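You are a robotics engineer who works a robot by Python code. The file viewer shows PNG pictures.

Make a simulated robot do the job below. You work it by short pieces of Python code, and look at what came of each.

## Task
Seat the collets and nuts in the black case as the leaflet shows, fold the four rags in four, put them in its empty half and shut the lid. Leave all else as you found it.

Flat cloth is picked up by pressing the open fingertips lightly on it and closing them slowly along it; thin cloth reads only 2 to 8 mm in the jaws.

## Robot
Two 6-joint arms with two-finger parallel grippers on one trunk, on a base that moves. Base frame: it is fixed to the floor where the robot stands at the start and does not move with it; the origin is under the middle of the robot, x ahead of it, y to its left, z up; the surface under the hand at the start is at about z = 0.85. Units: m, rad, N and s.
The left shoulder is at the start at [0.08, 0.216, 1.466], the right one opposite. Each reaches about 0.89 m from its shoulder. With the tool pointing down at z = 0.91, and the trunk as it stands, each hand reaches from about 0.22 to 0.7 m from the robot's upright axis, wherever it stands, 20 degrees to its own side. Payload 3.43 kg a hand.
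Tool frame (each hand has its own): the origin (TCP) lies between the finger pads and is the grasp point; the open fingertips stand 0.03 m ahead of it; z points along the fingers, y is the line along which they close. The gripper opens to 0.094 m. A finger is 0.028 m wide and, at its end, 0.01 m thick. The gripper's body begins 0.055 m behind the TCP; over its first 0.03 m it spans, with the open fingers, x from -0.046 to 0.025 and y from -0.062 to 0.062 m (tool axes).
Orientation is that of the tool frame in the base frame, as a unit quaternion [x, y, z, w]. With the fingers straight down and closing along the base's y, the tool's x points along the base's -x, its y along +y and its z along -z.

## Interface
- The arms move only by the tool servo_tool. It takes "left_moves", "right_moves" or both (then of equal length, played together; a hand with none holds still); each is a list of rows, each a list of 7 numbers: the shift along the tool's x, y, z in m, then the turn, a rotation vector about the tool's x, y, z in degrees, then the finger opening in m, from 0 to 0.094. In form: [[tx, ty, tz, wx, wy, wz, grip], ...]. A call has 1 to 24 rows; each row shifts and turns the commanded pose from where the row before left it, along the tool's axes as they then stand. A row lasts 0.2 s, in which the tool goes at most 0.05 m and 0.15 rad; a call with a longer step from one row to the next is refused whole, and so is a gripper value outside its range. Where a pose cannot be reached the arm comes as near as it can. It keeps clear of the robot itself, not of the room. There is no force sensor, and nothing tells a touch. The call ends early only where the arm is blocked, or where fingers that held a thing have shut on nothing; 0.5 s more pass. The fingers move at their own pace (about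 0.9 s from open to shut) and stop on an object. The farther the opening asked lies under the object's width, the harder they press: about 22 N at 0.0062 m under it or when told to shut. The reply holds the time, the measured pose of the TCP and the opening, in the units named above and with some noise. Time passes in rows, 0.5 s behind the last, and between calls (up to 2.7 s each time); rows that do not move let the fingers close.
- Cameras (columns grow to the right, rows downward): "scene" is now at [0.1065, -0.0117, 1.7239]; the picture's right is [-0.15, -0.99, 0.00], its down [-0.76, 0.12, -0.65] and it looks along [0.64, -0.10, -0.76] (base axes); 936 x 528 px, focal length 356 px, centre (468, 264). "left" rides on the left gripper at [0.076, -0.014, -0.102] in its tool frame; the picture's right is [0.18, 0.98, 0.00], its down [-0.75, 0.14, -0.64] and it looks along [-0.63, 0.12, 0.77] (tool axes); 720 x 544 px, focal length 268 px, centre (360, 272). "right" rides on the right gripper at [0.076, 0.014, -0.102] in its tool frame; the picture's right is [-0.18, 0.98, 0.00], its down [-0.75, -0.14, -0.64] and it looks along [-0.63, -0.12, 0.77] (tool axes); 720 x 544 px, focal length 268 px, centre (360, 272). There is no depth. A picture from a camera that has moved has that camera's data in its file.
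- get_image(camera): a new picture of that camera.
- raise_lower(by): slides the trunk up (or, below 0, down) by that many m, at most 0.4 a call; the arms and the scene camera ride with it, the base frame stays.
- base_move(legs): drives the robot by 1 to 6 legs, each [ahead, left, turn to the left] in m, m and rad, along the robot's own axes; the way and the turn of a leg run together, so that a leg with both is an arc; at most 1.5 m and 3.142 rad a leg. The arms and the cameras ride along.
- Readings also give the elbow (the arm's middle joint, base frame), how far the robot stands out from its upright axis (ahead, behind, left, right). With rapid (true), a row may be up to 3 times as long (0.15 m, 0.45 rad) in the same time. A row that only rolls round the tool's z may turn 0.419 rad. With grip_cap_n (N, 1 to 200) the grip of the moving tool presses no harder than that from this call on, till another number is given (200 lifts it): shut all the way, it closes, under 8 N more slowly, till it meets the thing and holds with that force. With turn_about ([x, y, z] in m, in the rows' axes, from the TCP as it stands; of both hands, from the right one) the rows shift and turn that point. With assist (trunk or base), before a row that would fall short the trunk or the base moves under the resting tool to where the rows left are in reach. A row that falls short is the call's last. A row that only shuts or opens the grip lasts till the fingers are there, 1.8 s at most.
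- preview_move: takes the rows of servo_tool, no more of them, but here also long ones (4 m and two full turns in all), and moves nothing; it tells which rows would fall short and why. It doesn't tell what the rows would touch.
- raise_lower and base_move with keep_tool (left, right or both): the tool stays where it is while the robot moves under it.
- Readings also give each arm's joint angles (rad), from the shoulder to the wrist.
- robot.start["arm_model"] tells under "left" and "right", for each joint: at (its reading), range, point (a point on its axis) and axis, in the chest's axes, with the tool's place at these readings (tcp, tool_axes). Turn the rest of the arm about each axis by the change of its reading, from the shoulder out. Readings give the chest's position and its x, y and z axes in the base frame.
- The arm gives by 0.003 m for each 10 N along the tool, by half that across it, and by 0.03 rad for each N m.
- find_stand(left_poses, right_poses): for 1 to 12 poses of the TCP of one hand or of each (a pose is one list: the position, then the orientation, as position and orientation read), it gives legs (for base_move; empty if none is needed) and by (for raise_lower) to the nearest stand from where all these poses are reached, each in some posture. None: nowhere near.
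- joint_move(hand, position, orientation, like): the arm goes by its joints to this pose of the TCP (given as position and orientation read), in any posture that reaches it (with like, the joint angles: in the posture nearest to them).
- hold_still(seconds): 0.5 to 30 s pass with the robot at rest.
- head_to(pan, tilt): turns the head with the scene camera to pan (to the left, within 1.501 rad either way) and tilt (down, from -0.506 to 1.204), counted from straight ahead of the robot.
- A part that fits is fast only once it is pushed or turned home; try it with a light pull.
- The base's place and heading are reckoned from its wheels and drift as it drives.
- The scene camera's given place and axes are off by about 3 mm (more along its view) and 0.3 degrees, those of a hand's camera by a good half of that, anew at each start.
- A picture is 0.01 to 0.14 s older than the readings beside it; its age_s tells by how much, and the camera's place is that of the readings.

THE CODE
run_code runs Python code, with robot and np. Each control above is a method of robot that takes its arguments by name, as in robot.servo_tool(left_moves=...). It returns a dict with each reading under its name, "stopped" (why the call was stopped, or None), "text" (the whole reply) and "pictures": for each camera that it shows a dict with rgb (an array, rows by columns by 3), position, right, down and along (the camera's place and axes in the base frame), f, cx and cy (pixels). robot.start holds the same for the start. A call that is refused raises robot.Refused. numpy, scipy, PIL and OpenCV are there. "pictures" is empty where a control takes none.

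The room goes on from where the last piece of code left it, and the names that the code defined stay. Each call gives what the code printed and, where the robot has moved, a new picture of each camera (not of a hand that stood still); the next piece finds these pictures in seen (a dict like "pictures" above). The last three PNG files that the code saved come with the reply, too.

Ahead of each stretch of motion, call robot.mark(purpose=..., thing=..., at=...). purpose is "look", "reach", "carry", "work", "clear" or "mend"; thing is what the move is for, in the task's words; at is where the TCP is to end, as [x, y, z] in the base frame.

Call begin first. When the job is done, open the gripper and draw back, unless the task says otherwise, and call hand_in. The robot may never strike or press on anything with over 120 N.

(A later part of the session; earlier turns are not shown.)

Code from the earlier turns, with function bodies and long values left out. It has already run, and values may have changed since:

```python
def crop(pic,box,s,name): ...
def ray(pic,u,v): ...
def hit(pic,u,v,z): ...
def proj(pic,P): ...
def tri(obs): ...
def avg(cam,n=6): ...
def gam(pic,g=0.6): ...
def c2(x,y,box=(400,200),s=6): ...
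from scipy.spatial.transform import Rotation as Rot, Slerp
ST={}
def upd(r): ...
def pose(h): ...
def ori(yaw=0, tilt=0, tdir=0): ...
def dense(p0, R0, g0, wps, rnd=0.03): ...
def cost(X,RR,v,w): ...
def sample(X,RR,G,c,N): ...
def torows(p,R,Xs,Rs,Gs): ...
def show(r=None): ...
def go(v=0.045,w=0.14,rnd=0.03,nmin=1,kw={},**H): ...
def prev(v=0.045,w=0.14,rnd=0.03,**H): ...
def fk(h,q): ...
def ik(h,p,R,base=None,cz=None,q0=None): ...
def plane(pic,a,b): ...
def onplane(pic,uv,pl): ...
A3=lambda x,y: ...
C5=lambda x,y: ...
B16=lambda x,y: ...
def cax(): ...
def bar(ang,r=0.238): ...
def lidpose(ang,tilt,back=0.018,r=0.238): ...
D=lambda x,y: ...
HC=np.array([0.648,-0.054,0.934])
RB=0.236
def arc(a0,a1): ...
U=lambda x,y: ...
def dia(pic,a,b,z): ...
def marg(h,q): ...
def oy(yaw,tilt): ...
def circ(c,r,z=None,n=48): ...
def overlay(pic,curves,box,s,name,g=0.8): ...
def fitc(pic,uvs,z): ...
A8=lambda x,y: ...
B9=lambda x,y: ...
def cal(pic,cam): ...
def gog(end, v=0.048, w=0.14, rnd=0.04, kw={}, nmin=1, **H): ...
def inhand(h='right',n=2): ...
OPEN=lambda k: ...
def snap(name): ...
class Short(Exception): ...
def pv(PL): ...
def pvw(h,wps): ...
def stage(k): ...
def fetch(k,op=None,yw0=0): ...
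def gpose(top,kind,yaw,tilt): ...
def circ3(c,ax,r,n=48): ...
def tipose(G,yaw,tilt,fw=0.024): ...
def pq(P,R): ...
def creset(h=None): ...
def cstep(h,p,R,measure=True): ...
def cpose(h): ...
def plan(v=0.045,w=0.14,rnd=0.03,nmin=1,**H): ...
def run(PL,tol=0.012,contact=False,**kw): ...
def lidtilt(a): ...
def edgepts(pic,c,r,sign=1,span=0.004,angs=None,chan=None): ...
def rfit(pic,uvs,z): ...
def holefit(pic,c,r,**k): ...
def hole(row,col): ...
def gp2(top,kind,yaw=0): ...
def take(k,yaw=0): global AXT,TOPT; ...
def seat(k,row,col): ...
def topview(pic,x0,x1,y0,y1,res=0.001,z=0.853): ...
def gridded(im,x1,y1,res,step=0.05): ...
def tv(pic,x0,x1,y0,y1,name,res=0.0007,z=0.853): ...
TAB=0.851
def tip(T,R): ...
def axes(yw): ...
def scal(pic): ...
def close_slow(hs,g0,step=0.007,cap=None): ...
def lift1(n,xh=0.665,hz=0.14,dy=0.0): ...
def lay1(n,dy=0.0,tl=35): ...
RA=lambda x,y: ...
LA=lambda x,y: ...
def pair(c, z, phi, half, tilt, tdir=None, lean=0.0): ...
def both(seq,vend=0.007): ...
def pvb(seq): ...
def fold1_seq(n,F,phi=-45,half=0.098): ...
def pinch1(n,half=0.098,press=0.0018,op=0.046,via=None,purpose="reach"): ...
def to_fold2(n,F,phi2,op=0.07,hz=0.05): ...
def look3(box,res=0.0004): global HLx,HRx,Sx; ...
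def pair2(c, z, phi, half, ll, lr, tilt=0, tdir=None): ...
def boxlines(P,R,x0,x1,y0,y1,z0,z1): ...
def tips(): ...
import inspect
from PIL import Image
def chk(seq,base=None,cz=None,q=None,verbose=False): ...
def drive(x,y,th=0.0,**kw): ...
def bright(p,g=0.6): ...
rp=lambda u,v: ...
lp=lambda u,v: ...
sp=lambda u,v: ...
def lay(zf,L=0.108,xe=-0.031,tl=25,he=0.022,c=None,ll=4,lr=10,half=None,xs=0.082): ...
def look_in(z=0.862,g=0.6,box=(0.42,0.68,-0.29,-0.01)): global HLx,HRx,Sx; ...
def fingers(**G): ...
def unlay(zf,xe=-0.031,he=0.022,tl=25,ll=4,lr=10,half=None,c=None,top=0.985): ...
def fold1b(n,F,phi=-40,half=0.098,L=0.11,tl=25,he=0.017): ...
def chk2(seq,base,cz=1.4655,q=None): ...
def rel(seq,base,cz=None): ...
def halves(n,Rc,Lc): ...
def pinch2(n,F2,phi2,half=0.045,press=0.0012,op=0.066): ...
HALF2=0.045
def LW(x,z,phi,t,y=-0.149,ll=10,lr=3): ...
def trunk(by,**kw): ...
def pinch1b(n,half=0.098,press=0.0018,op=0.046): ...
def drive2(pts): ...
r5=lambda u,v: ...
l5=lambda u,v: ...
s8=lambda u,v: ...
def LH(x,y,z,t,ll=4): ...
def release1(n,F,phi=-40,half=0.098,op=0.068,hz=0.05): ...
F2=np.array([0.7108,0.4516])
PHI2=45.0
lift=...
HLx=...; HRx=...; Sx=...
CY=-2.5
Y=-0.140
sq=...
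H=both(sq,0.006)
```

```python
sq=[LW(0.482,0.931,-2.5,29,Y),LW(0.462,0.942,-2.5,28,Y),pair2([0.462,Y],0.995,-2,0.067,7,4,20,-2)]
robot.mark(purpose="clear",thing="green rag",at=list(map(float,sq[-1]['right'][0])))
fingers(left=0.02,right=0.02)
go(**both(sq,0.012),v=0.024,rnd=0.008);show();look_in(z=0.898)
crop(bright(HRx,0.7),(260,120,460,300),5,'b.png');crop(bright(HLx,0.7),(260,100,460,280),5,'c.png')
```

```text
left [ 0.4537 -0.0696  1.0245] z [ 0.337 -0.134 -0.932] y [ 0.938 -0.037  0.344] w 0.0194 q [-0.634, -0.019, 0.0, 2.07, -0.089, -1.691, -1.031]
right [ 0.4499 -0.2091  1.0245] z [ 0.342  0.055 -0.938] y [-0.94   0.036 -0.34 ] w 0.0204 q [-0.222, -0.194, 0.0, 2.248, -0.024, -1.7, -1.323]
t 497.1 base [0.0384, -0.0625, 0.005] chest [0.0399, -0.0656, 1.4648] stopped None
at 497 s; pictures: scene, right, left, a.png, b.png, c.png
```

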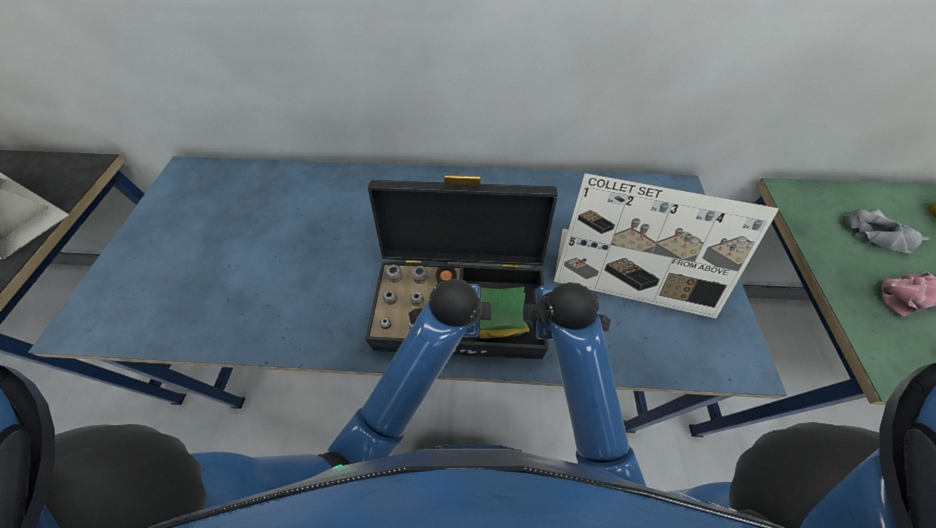

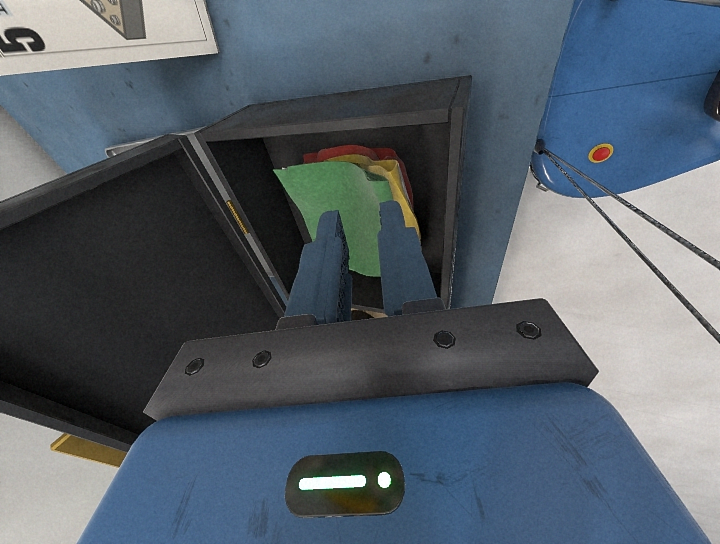

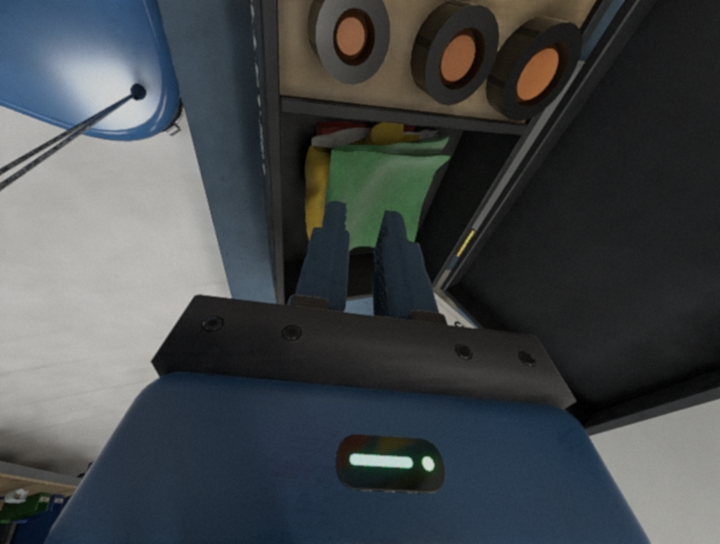

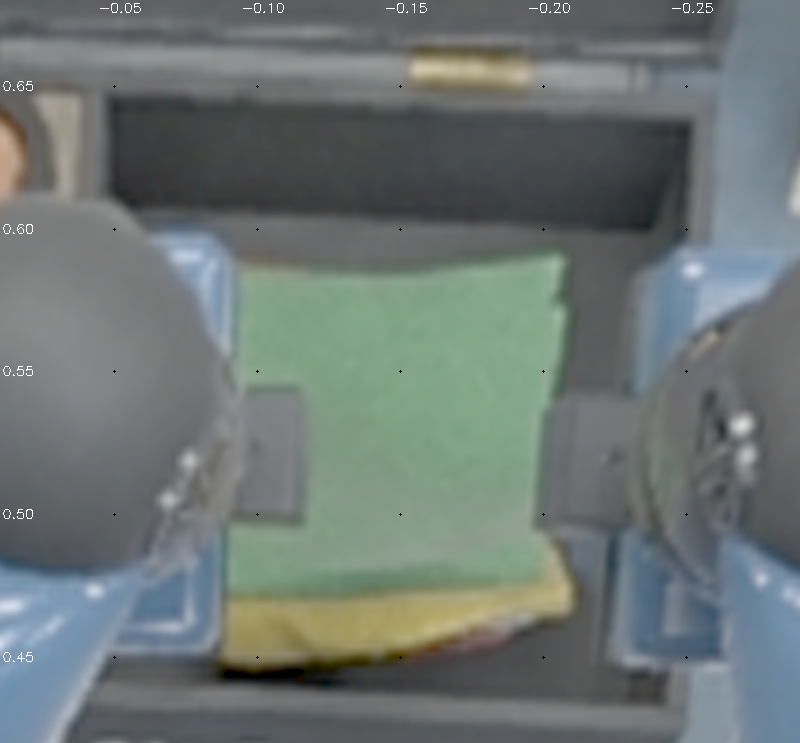

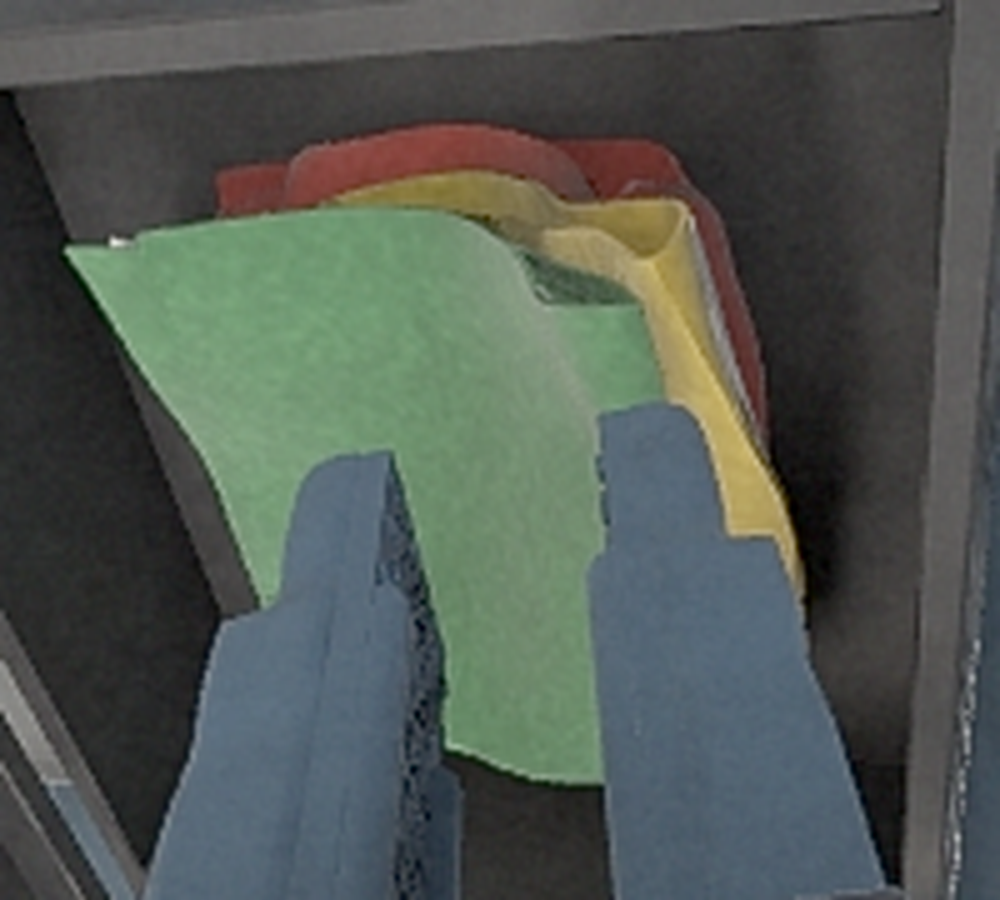

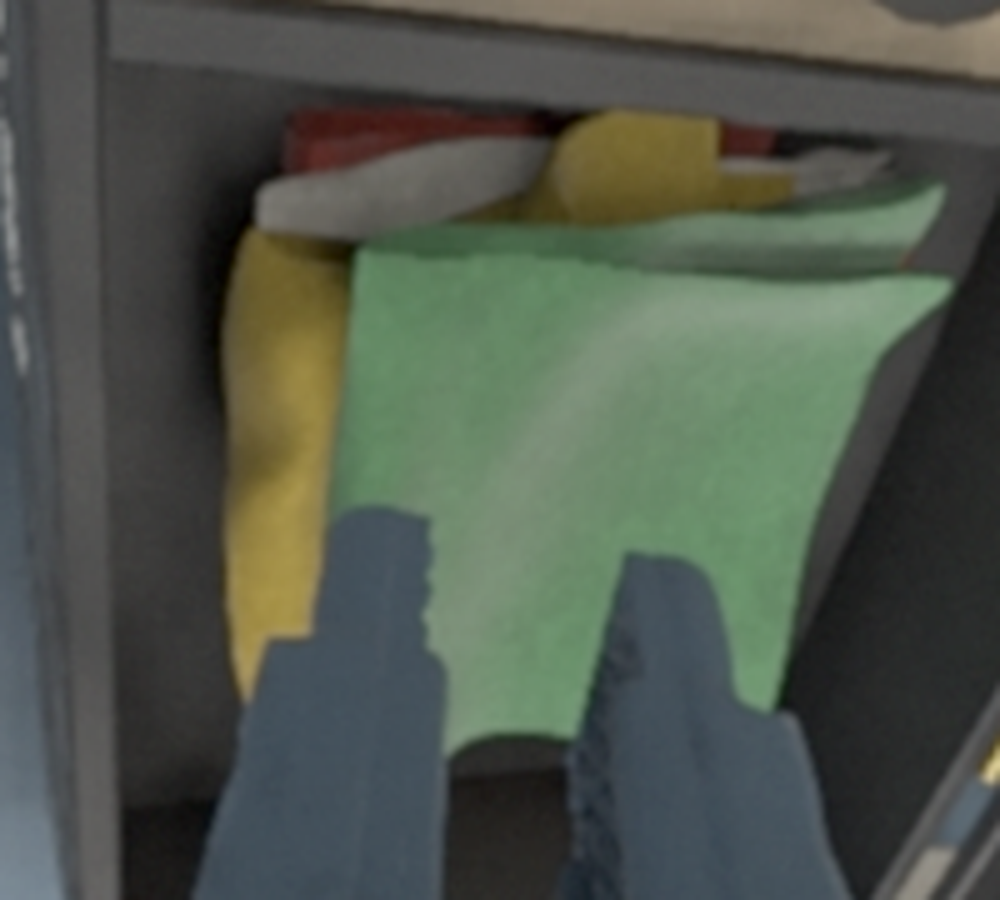

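```python
r5=lambda u,v:(260+u/5,120+v/5);l5=lambda u,v:(260+u/5,100+v/5)
def sc_from_top(x,y,z=0.898): return tuple(proj(Sx,np.array([x,y,z])))
print('near right',tri([(HRx,r5(643,305)),(Sx,sc_from_top(0.476,-0.2))]))
print('left edge',tri([(HRx,r5(560,783)),(HLx,l5(480,255))]))
print('far right',tri([(HRx,r5(66,247)),(HLx,l5(778,706)),(Sx,sc_from_top(0.591,-0.207))]))
crop(bright(Sx,0.7),(360,165,570,365),5,'a.png')
crop(bright(HRx,0.7),(0,380,200,500),5,'b.png')
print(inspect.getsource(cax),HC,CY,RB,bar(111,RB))
```

```text
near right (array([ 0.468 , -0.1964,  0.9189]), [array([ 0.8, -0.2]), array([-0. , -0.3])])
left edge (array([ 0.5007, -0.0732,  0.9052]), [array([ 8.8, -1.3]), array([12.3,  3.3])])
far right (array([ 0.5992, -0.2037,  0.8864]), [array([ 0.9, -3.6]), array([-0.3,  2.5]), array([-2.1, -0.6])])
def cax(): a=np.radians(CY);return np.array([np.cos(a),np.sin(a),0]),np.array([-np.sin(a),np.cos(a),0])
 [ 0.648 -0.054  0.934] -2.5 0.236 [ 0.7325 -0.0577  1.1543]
at 497 s; pictures: a.png, b.png
```

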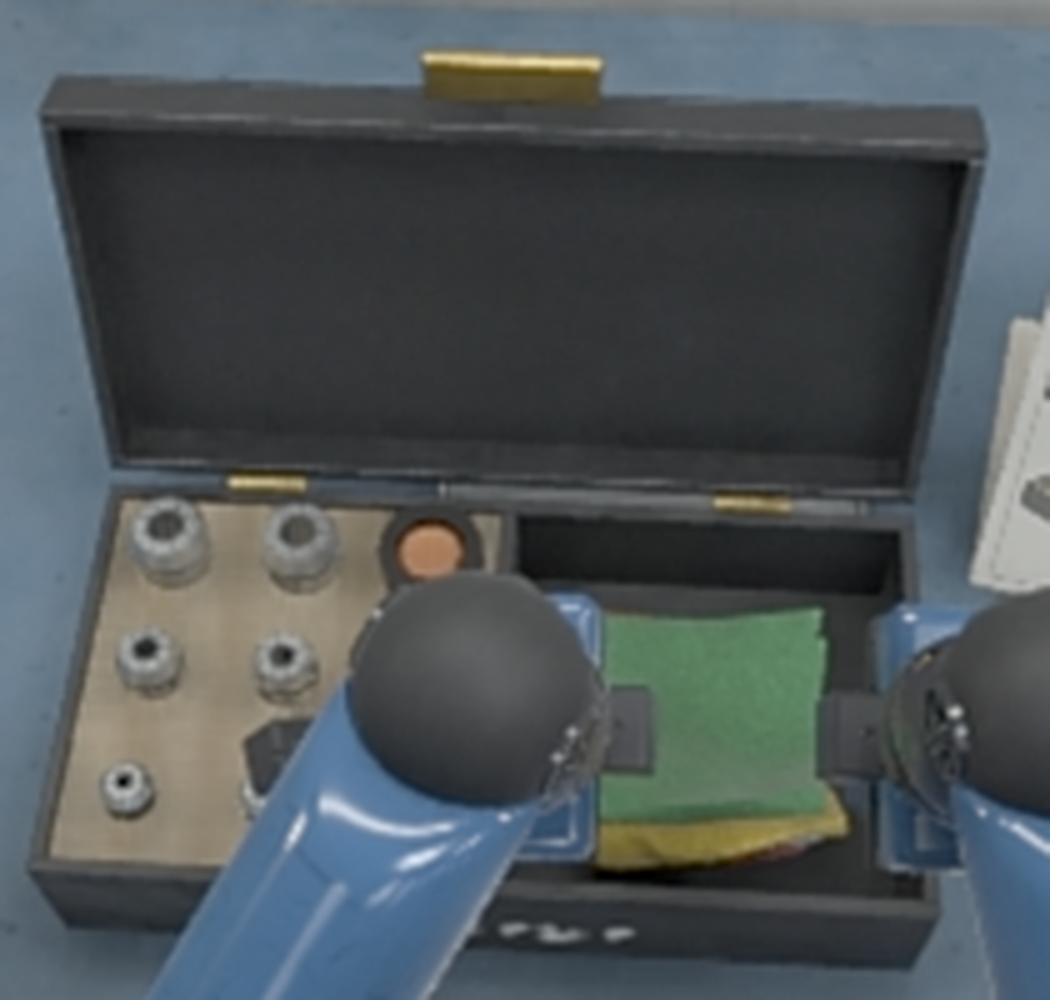

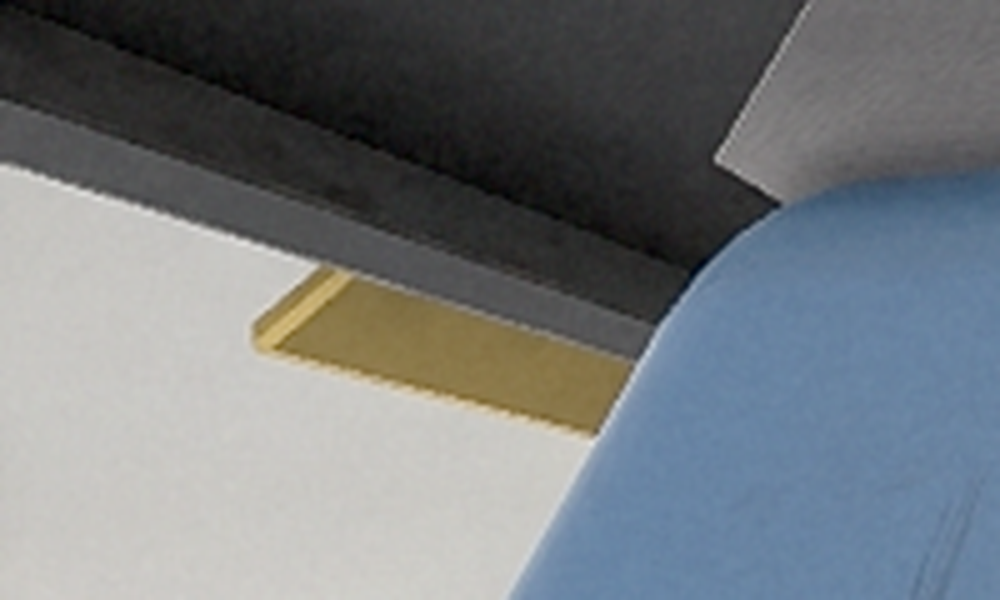

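```python
h1=hit(Sx,413.4,261.6,0.934);h2=hit(Sx,510.4,265.6,0.934);print(h1,h2,(h1+h2)/2,np.degrees(np.arctan2(h2[0]-h1[0],h1[1]-h2[1])))
print('hinge R cam',hit(HRx,237,217,0.934),'L cam',hit(HLx,466,243,0.934))
print('tab right top',tri([(HRx,(51.5,447)),(Sx,(480.6,177))]))
for z in(1.165,1.17,1.175): print(z,hit(Sx,444.4,176,z),hit(Sx,480.6,177,z))
crop(bright(Sx,0.8),(550,165,790,325),4.5,'a.png')
```

```text
[0.6437 0.0836 0.934 ] [ 0.6329 -0.1692  0.934 ] [ 0.6383 -0.0428  0.934 ] -2.4370916159785505
hinge R cam [ 0.6326 -0.1733  0.934 ] L cam [ 0.6289 -0.164   0.934 ]
tab right top (array([ 0.7249, -0.0869,  1.1547]), [array([ 0.9, -0.1]), array([ 0.2, -0.1])])
1.165 [ 0.7162 -0.0073  1.165 ] [ 0.7136 -0.086   1.165 ]
1.17 [ 0.7109 -0.0078  1.17  ] [ 0.7084 -0.0858  1.17  ]
1.175 [ 0.7056 -0.0083  1.175 ] [ 0.7031 -0.0856  1.175 ]
at 497 s; pictures: a.png
```

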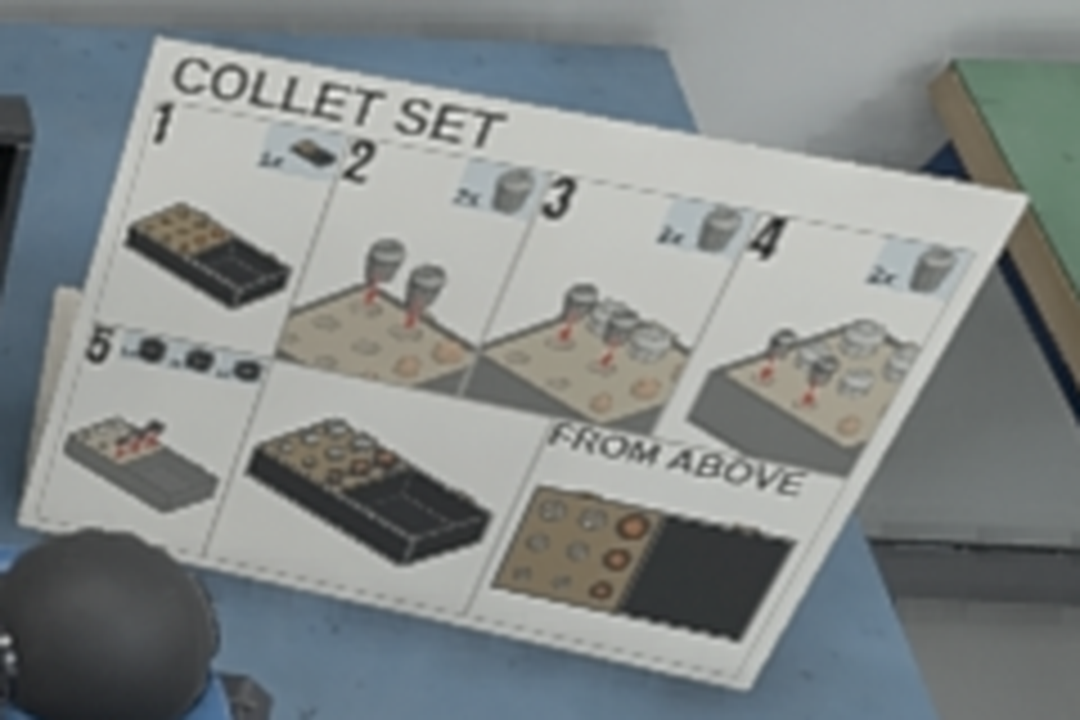

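```python
HC=np.array([0.6378,-0.043,0.934]);CY=-2.5
pre=lidpose(111.5,22,0.07,RB)
wl=[(np.array([0.53,-0.06,1.11]),ori(-55,32,-2),0.05),(np.array([0.63,-0.047,1.205]),ori(-15,30,-2),0.085),(*pre,0.094,0.012)]
PR,RR_=cpose('right')
wr=[(np.array([0.40,-0.36,1.02]),Rot.from_euler('z',-25,degrees=True)*RR_,0.04,0.012)]
print(chk([{'left':w[:2]} for w in wl])[0],chk([{'right':w[:2]} for w in wr])[0])
robot.mark(purpose="reach",thing="lid",at=list(map(float,lidpose(111.5,22,0.019,RB)[0])))
go(left=wl,right=wr,w=0.148);show()
HLx=cal(avg('left',4),'left');Sx=scal(avg('scene',4))
im=bright(HLx,0.7)['rgb'].copy()
ex,ey=cax()
import cv2
for s in(-1,1):
    u,v=proj(HLx,bar(111.5,0.238)+ey*0.04*s);cv2.circle(im,(int(round(u)),int(round(v))),2,(255,0,0),-1)
crop(im,(200,100,540,330),3,'a.png');crop(bright(Sx,0.7),(360,200,570,365),5,'b.png')
```

```text
[[(np.float64(0.25), np.float64(0.0))], [(np.float64(0.09), np.float64(0.0))], [(np.float64(0.09), np.float64(0.0))]] [[(np.float64(0.23), np.float64(0.0))]]
left [ 0.6977 -0.045   1.2187] z [ 0.371 -0.02  -0.929] y [ 0.045  0.999 -0.003] w 0.0923 q [-0.372, 0.757, 0.0, 1.534, -0.122, -1.925, 0.257]
right [ 0.3997 -0.3603  1.0199] z [ 0.338 -0.093 -0.936] y [-0.838  0.423 -0.345] w 0.0404 q [0.29, -0.339, 0.0, 2.347, 0.005, -1.651, -1.396]
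t 500.3 base [0.0384, -0.0625, 0.005] chest [0.0396, -0.0655, 1.4649] stopped None
at 500 s; pictures: scene, right, left, a.png, b.png
```

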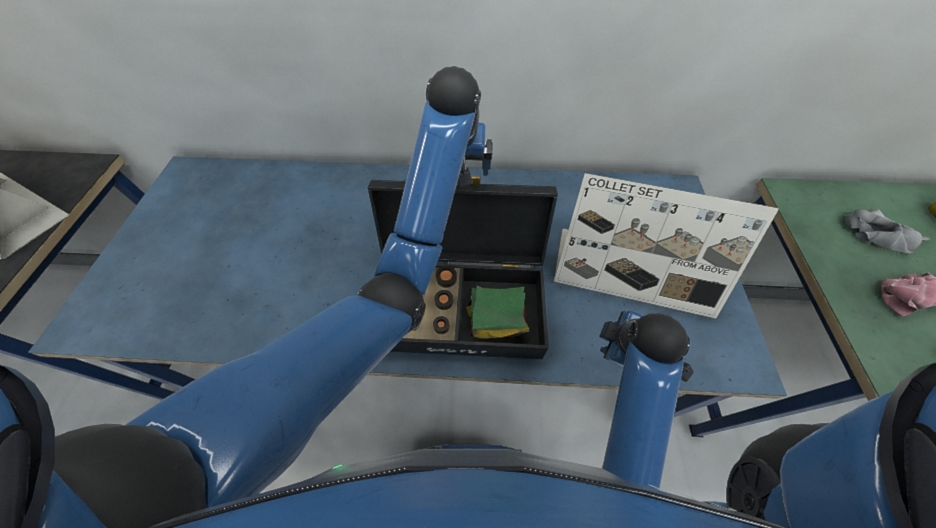

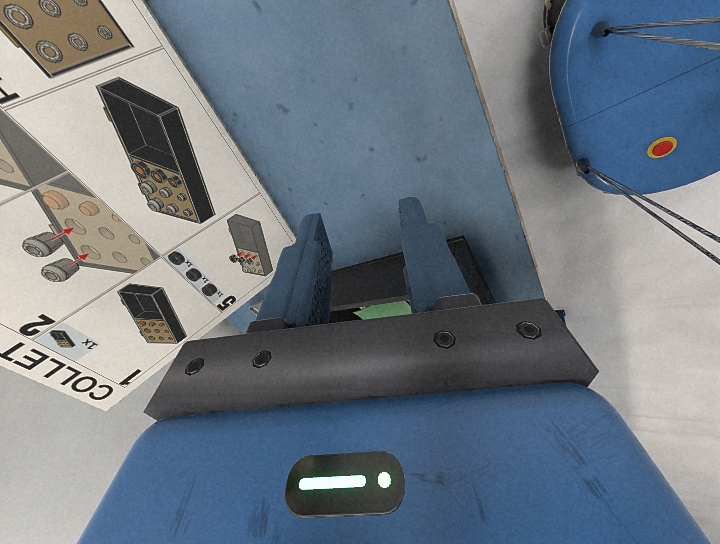

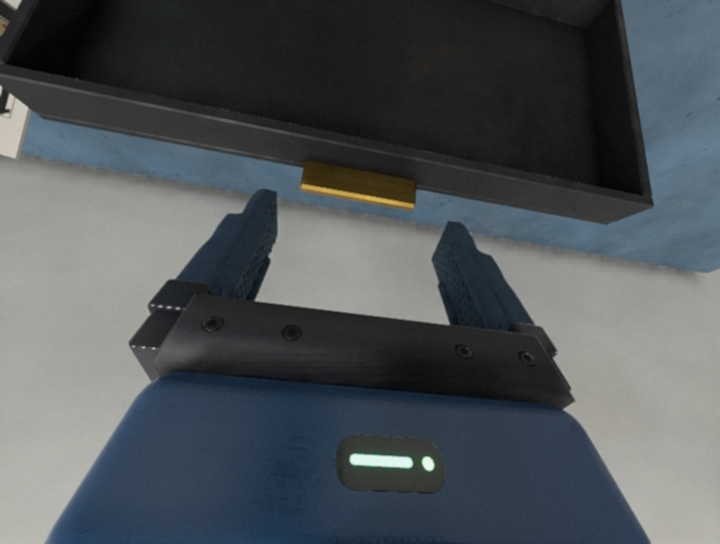

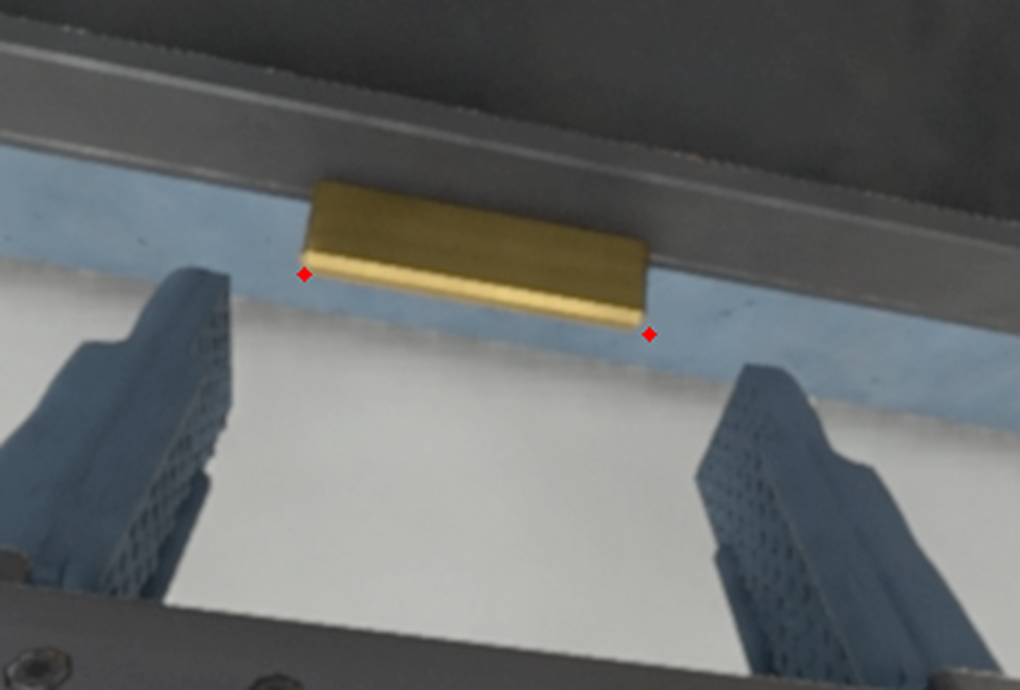

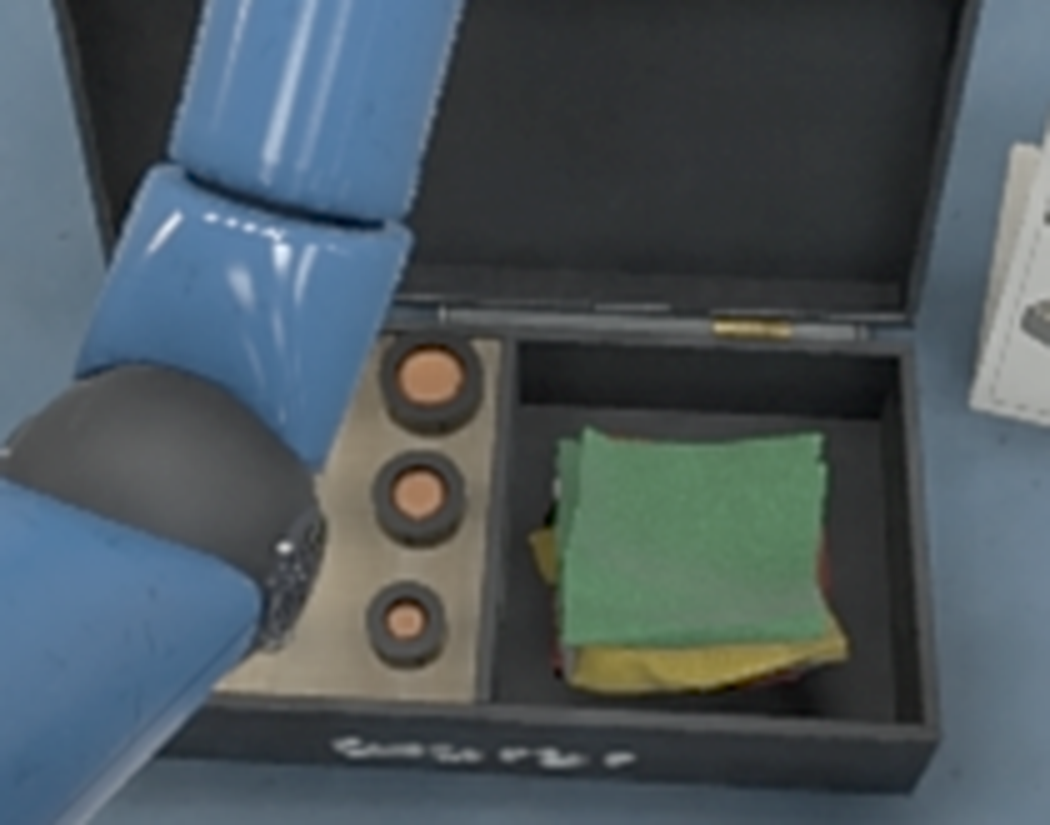

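```python
G=lidpose(111,22,0.019,RB)
robot.mark(purpose="reach",thing="lid",at=list(map(float,G[0])))
gog({'left':0.06},left=[(*G,0.094,0.006)],kw=dict(grip_cap_n=12));show()
```

```text
left [ 0.7156 -0.0473  1.1713] z [ 0.369 -0.021 -0.929] y [ 0.049  0.999 -0.003] w 0.0799 q [-0.363, 0.73, 0.0, 1.419, -0.112, -1.782, 0.265]
right [ 0.4005 -0.3611  1.02  ] z [ 0.336 -0.092 -0.937] y [-0.839  0.423 -0.342] w 0.0404 q [0.291, -0.337, 0.0, 2.347, 0.005, -1.653, -1.398]
t 502.5 base [0.0384, -0.0626, 0.005] chest [0.0406, -0.0662, 1.4648] stopped None
at 503 s; pictures: scene, left
```

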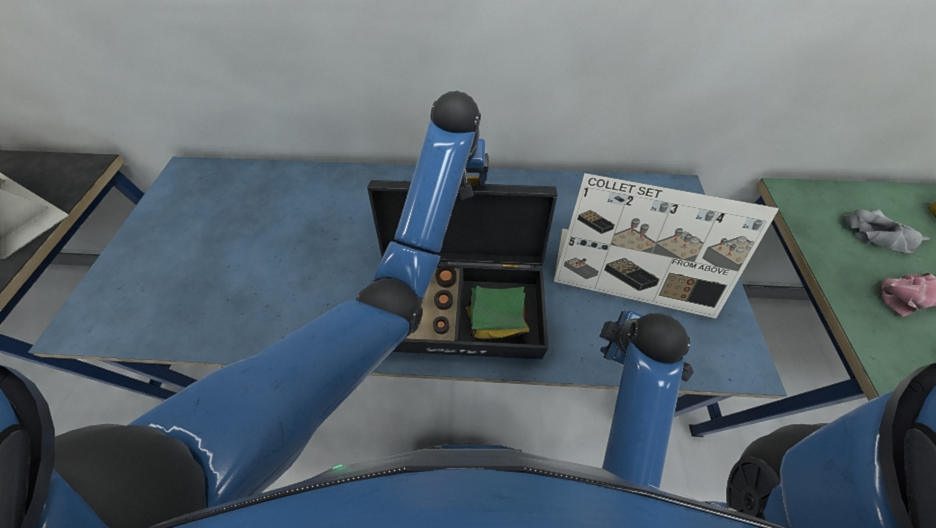

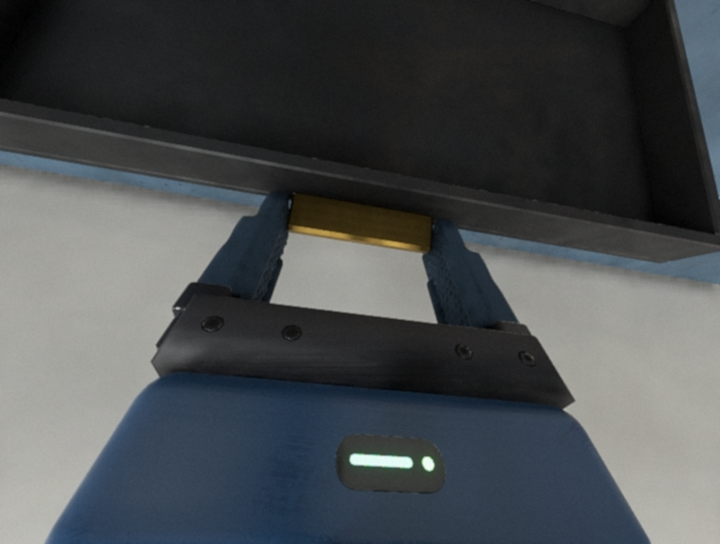

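```python
A=arc(110,5.8);wp=[(*p,) for p in A[:-1]]+[(*A[-1],None,0.004)]
robot.mark(purpose="work",thing="lid",at=list(map(float,A[-1][0])))
go(left=wp,v=0.022,rnd=0,kw=dict(contact=True));show();print(pose('left')[0]-A[-1][0])
HLx=cal(avg('left',4),'left');crop(bright(HLx,0.6),(100,40,680,330),1.8,'a.png')
```

```text
left [ 0.395  -0.0321  0.9773] z [ 0.511 -0.027 -0.859] y [ 0.047  0.999 -0.004] w 0.0799 q [-0.81, -0.291, 0.0, 2.124, -0.36, -1.431, 0.735]
right [ 0.4006 -0.3604  1.0201] z [ 0.338 -0.093 -0.936] y [-0.838  0.423 -0.345] w 0.0404 q [0.291, -0.337, 0.0, 2.346, 0.005, -1.651, -1.398]
t 507.0 base [0.0385, -0.0625, 0.005] chest [0.0402, -0.065, 1.4651] stopped None
[0.0013 0.0002 0.003 ]
at 507 s; pictures: scene, left, a.png
```

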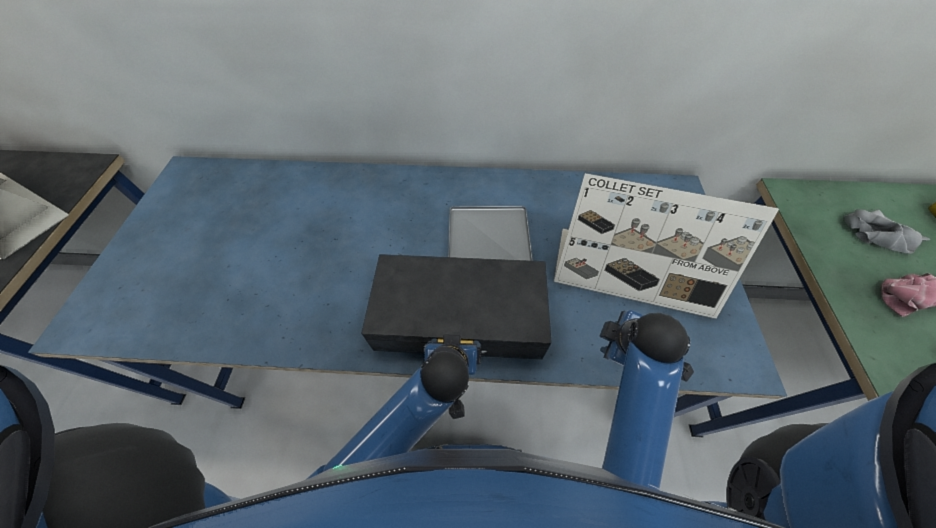

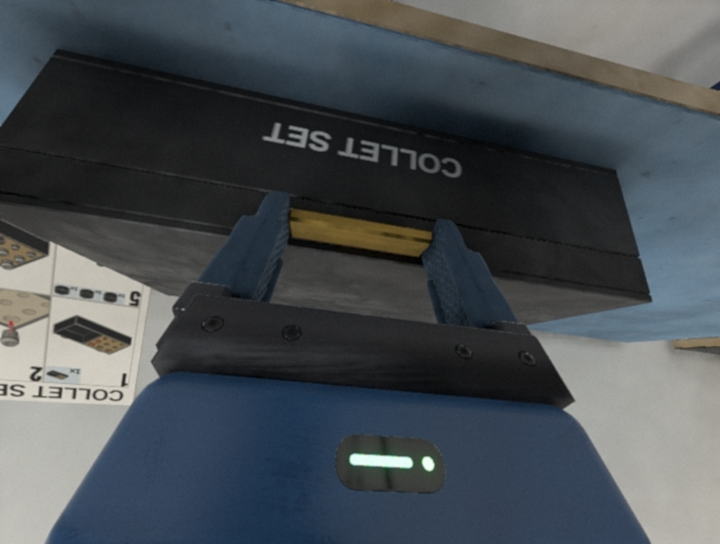

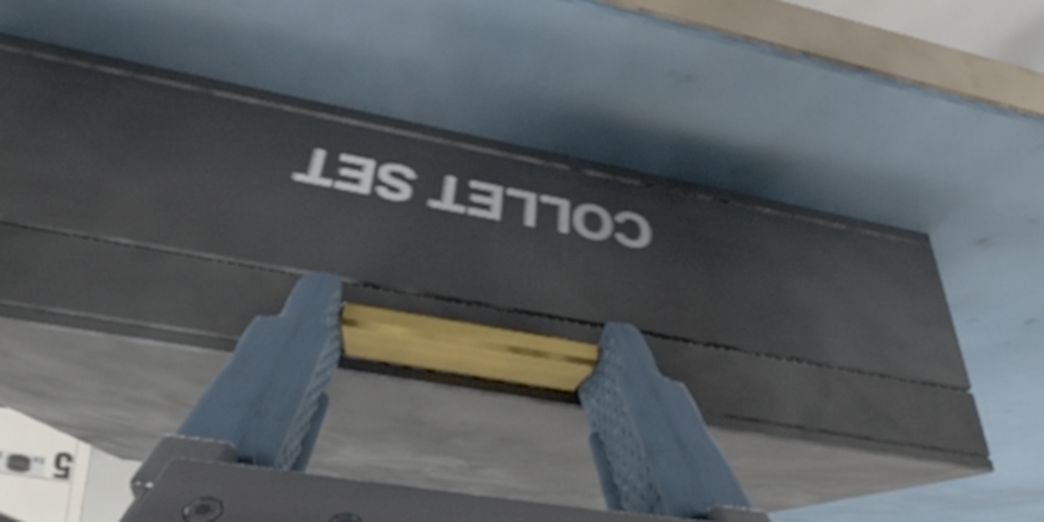

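```python
P,R=cpose('left')
wl=[(P+np.array([-0.012,0,0.05]),R,0.094),(np.array([0.40,0.10,1.10]),ori(5,32,5),0.094,0.012)]
robot.mark(purpose="clear",thing="lid",at=[0.40,0.10,1.10])
fingers(left=0.094)
go(left=wl,rnd=0.025);show()
HLx=cal(avg('left',4),'left');Sx=scal(avg('scene',6))
crop(bright(HLx,0.6),(0,0,720,330),1.6,'a.png');crop(bright(Sx,0.6),(340,190,580,380),4.5,'b.png')
```

```text
Traceback (most recent call last):
  File "code150", line 5, in <module>
    go(left=wl,rnd=0.025);show()
    ~~^^^^^^^^^^^^^^^^^^^
  File "code7", line 64, in go
    def go(v=0.045,w=0.14,rnd=0.03,nmin=1,kw={},**H): return run(plan(v,w,rnd,nmin,**H),**kw)
                                                             ~~~^^^^^^^^^^^^^^^^^^^^^^^^^^^^^
  File "code44", line 28, in run
    if 'every row is in reach' not in t or 'short' in t: raise Short('preview: '+t)
                                                         ^^^^^^^^^^^^^^^^^^^^^^^^^^
Short: preview: left hand would fall short: row 7 (row 7: joint 3 at its end (1 is at the shoulder); short by 0.007 m and 0.0 rad; no clear posture reaches the last pose from here; it does with the base 0.0 m ahead and 0.1 to the left; it does with the tool turned by [-0.175, 0.175, -0.105] rad about the base axes; with assist the robot looks for a place from which the rows are in reach)
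at 508 s; pictures: scene, left
```

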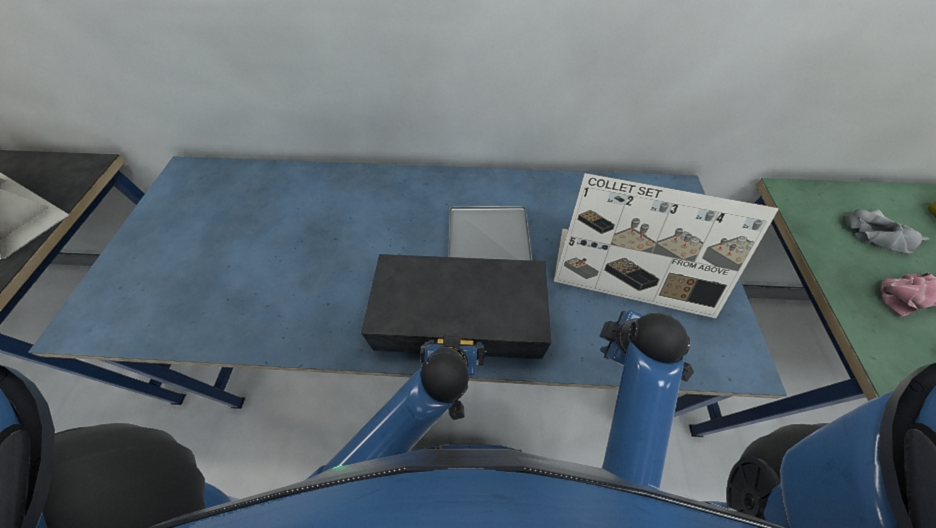

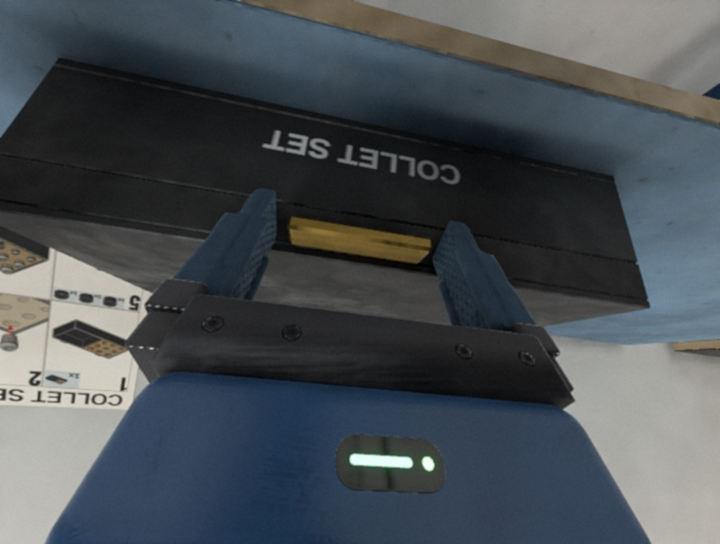

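```python
creset('left');P,R=cpose('left')
wl=[(P+np.array([-0.008,0,0.04]),R,0.094),(np.array([0.40,-0.035,1.085]),ori(CY,29,CY),0.094,0.012)]
print(chk([{'left':w[:2]} for w in wl])[0])
robot.mark(purpose="clear",thing="lid",at=[0.40,-0.035,1.085])
go(left=wl,rnd=0.02);show()
HLx=cal(avg('left',4),'left');Sx=scal(avg('scene',6))
crop(bright(HLx,0.6),(0,0,720,330),1.6,'a.png');crop(bright(Sx,0.6),(340,190,580,380),4.5,'b.png')
s0=robot.start['pictures']['scene'];Image.fromarray(s0['rgb']).save('c.png')
```

```text
[[(np.float64(0.33), np.float64(0.0))], [(np.float64(0.19), np.float64(0.0))]]
left [ 0.4008 -0.0355  1.0854] z [ 0.482 -0.022 -0.876] y [ 0.042  0.999 -0.002] w 0.094 q [-0.787, -0.145, 0.0, 2.372, -0.34, -1.824, 0.585]
right [ 0.4003 -0.3607  1.02  ] z [ 0.338 -0.093 -0.936] y [-0.838  0.423 -0.345] w 0.0404 q [0.291, -0.337, 0.0, 2.347, 0.005, -1.653, -1.398]
t 509.3 base [0.0384, -0.0625, 0.005] chest [0.0399, -0.0656, 1.4648] stopped None
at 509 s; pictures: scene, left, a.png, b.png, c.png
```

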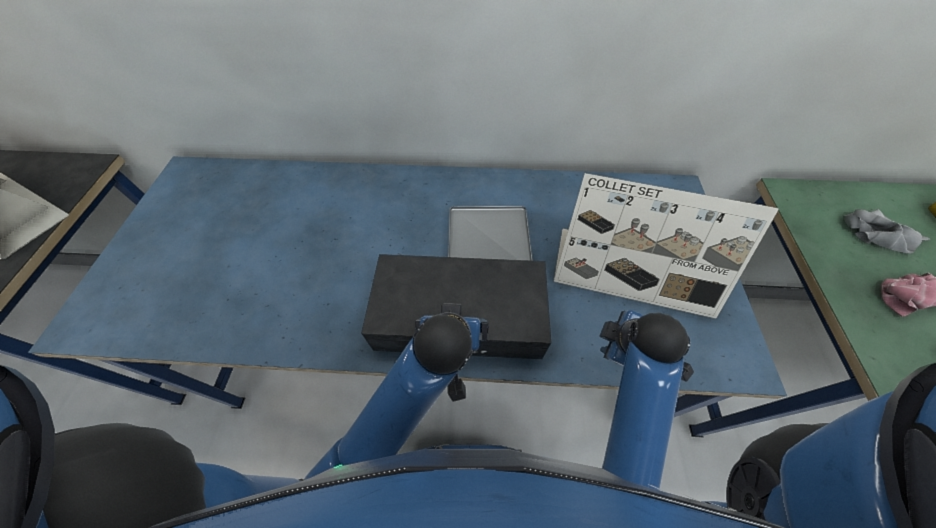

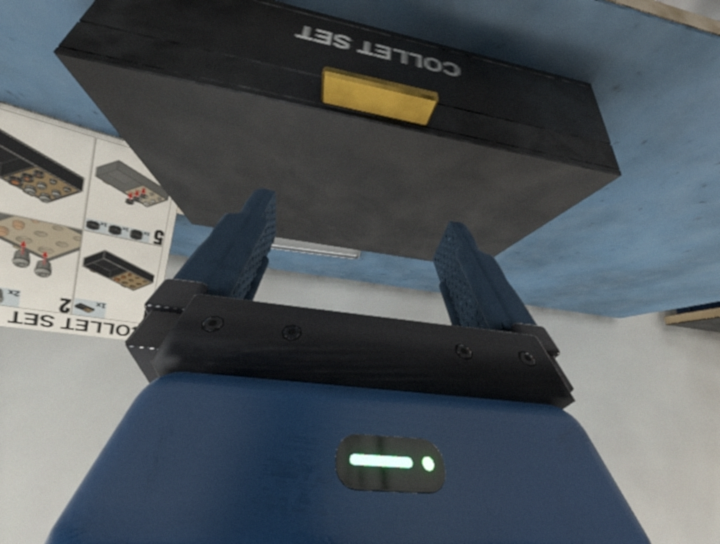

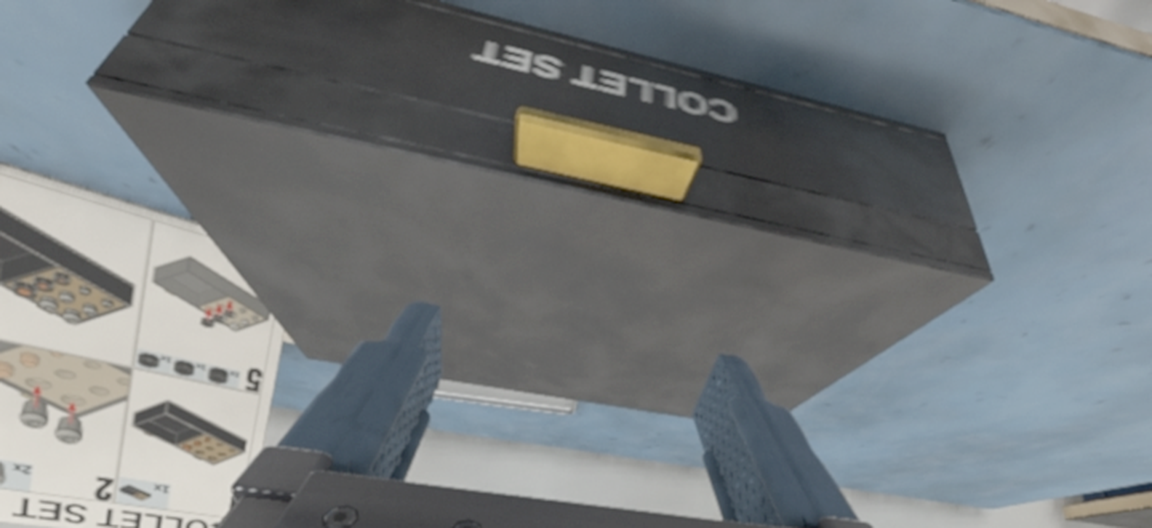

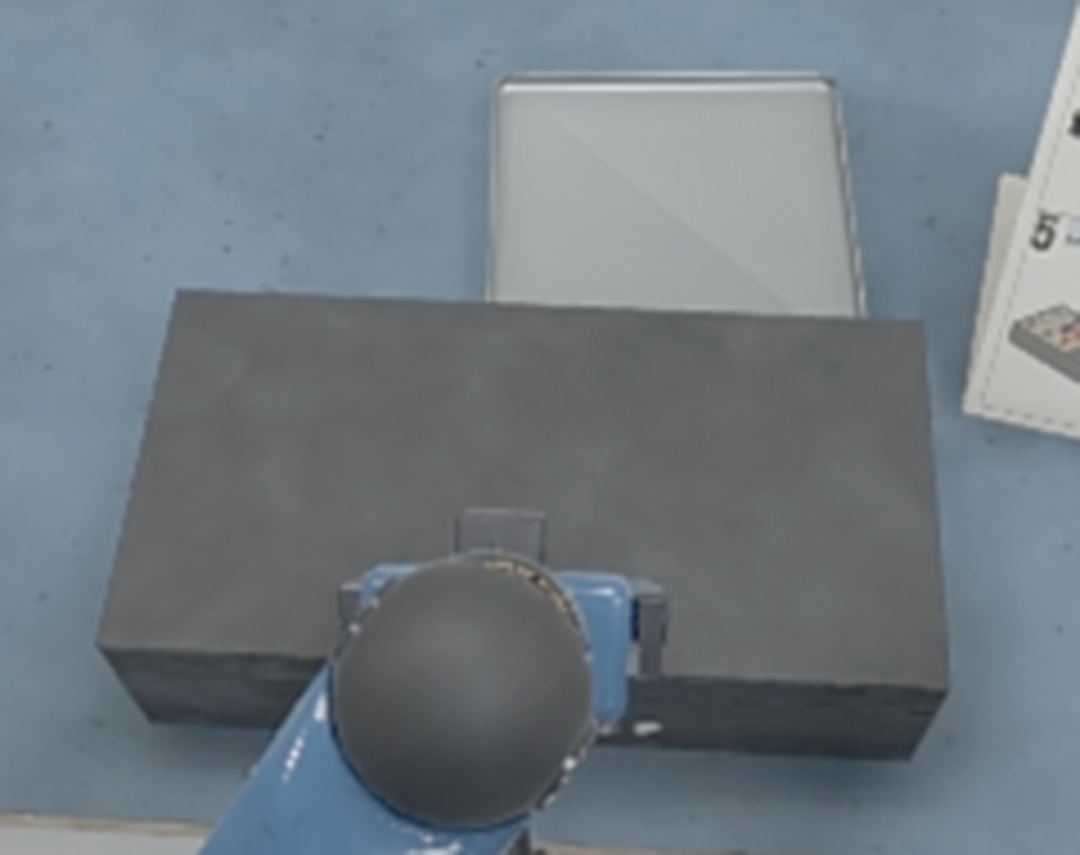

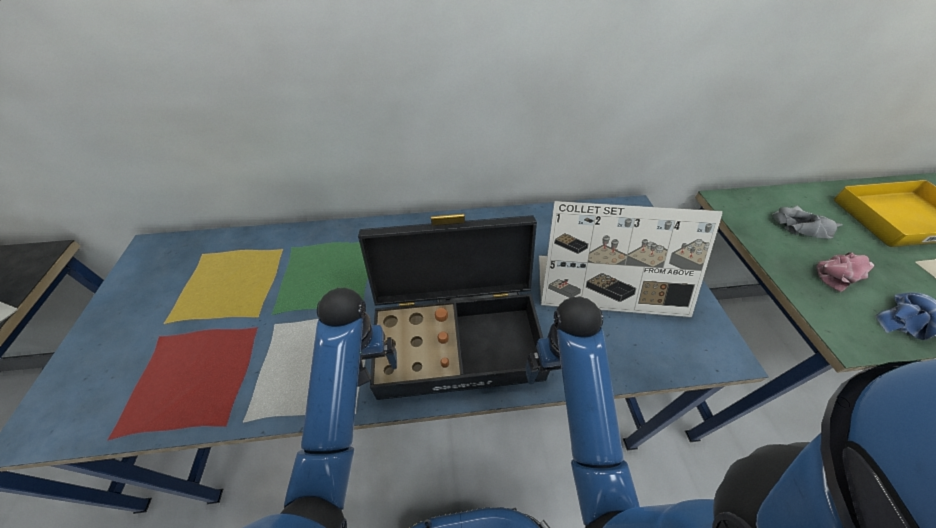

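Request:
hand_in()

```text
Handed in.
```

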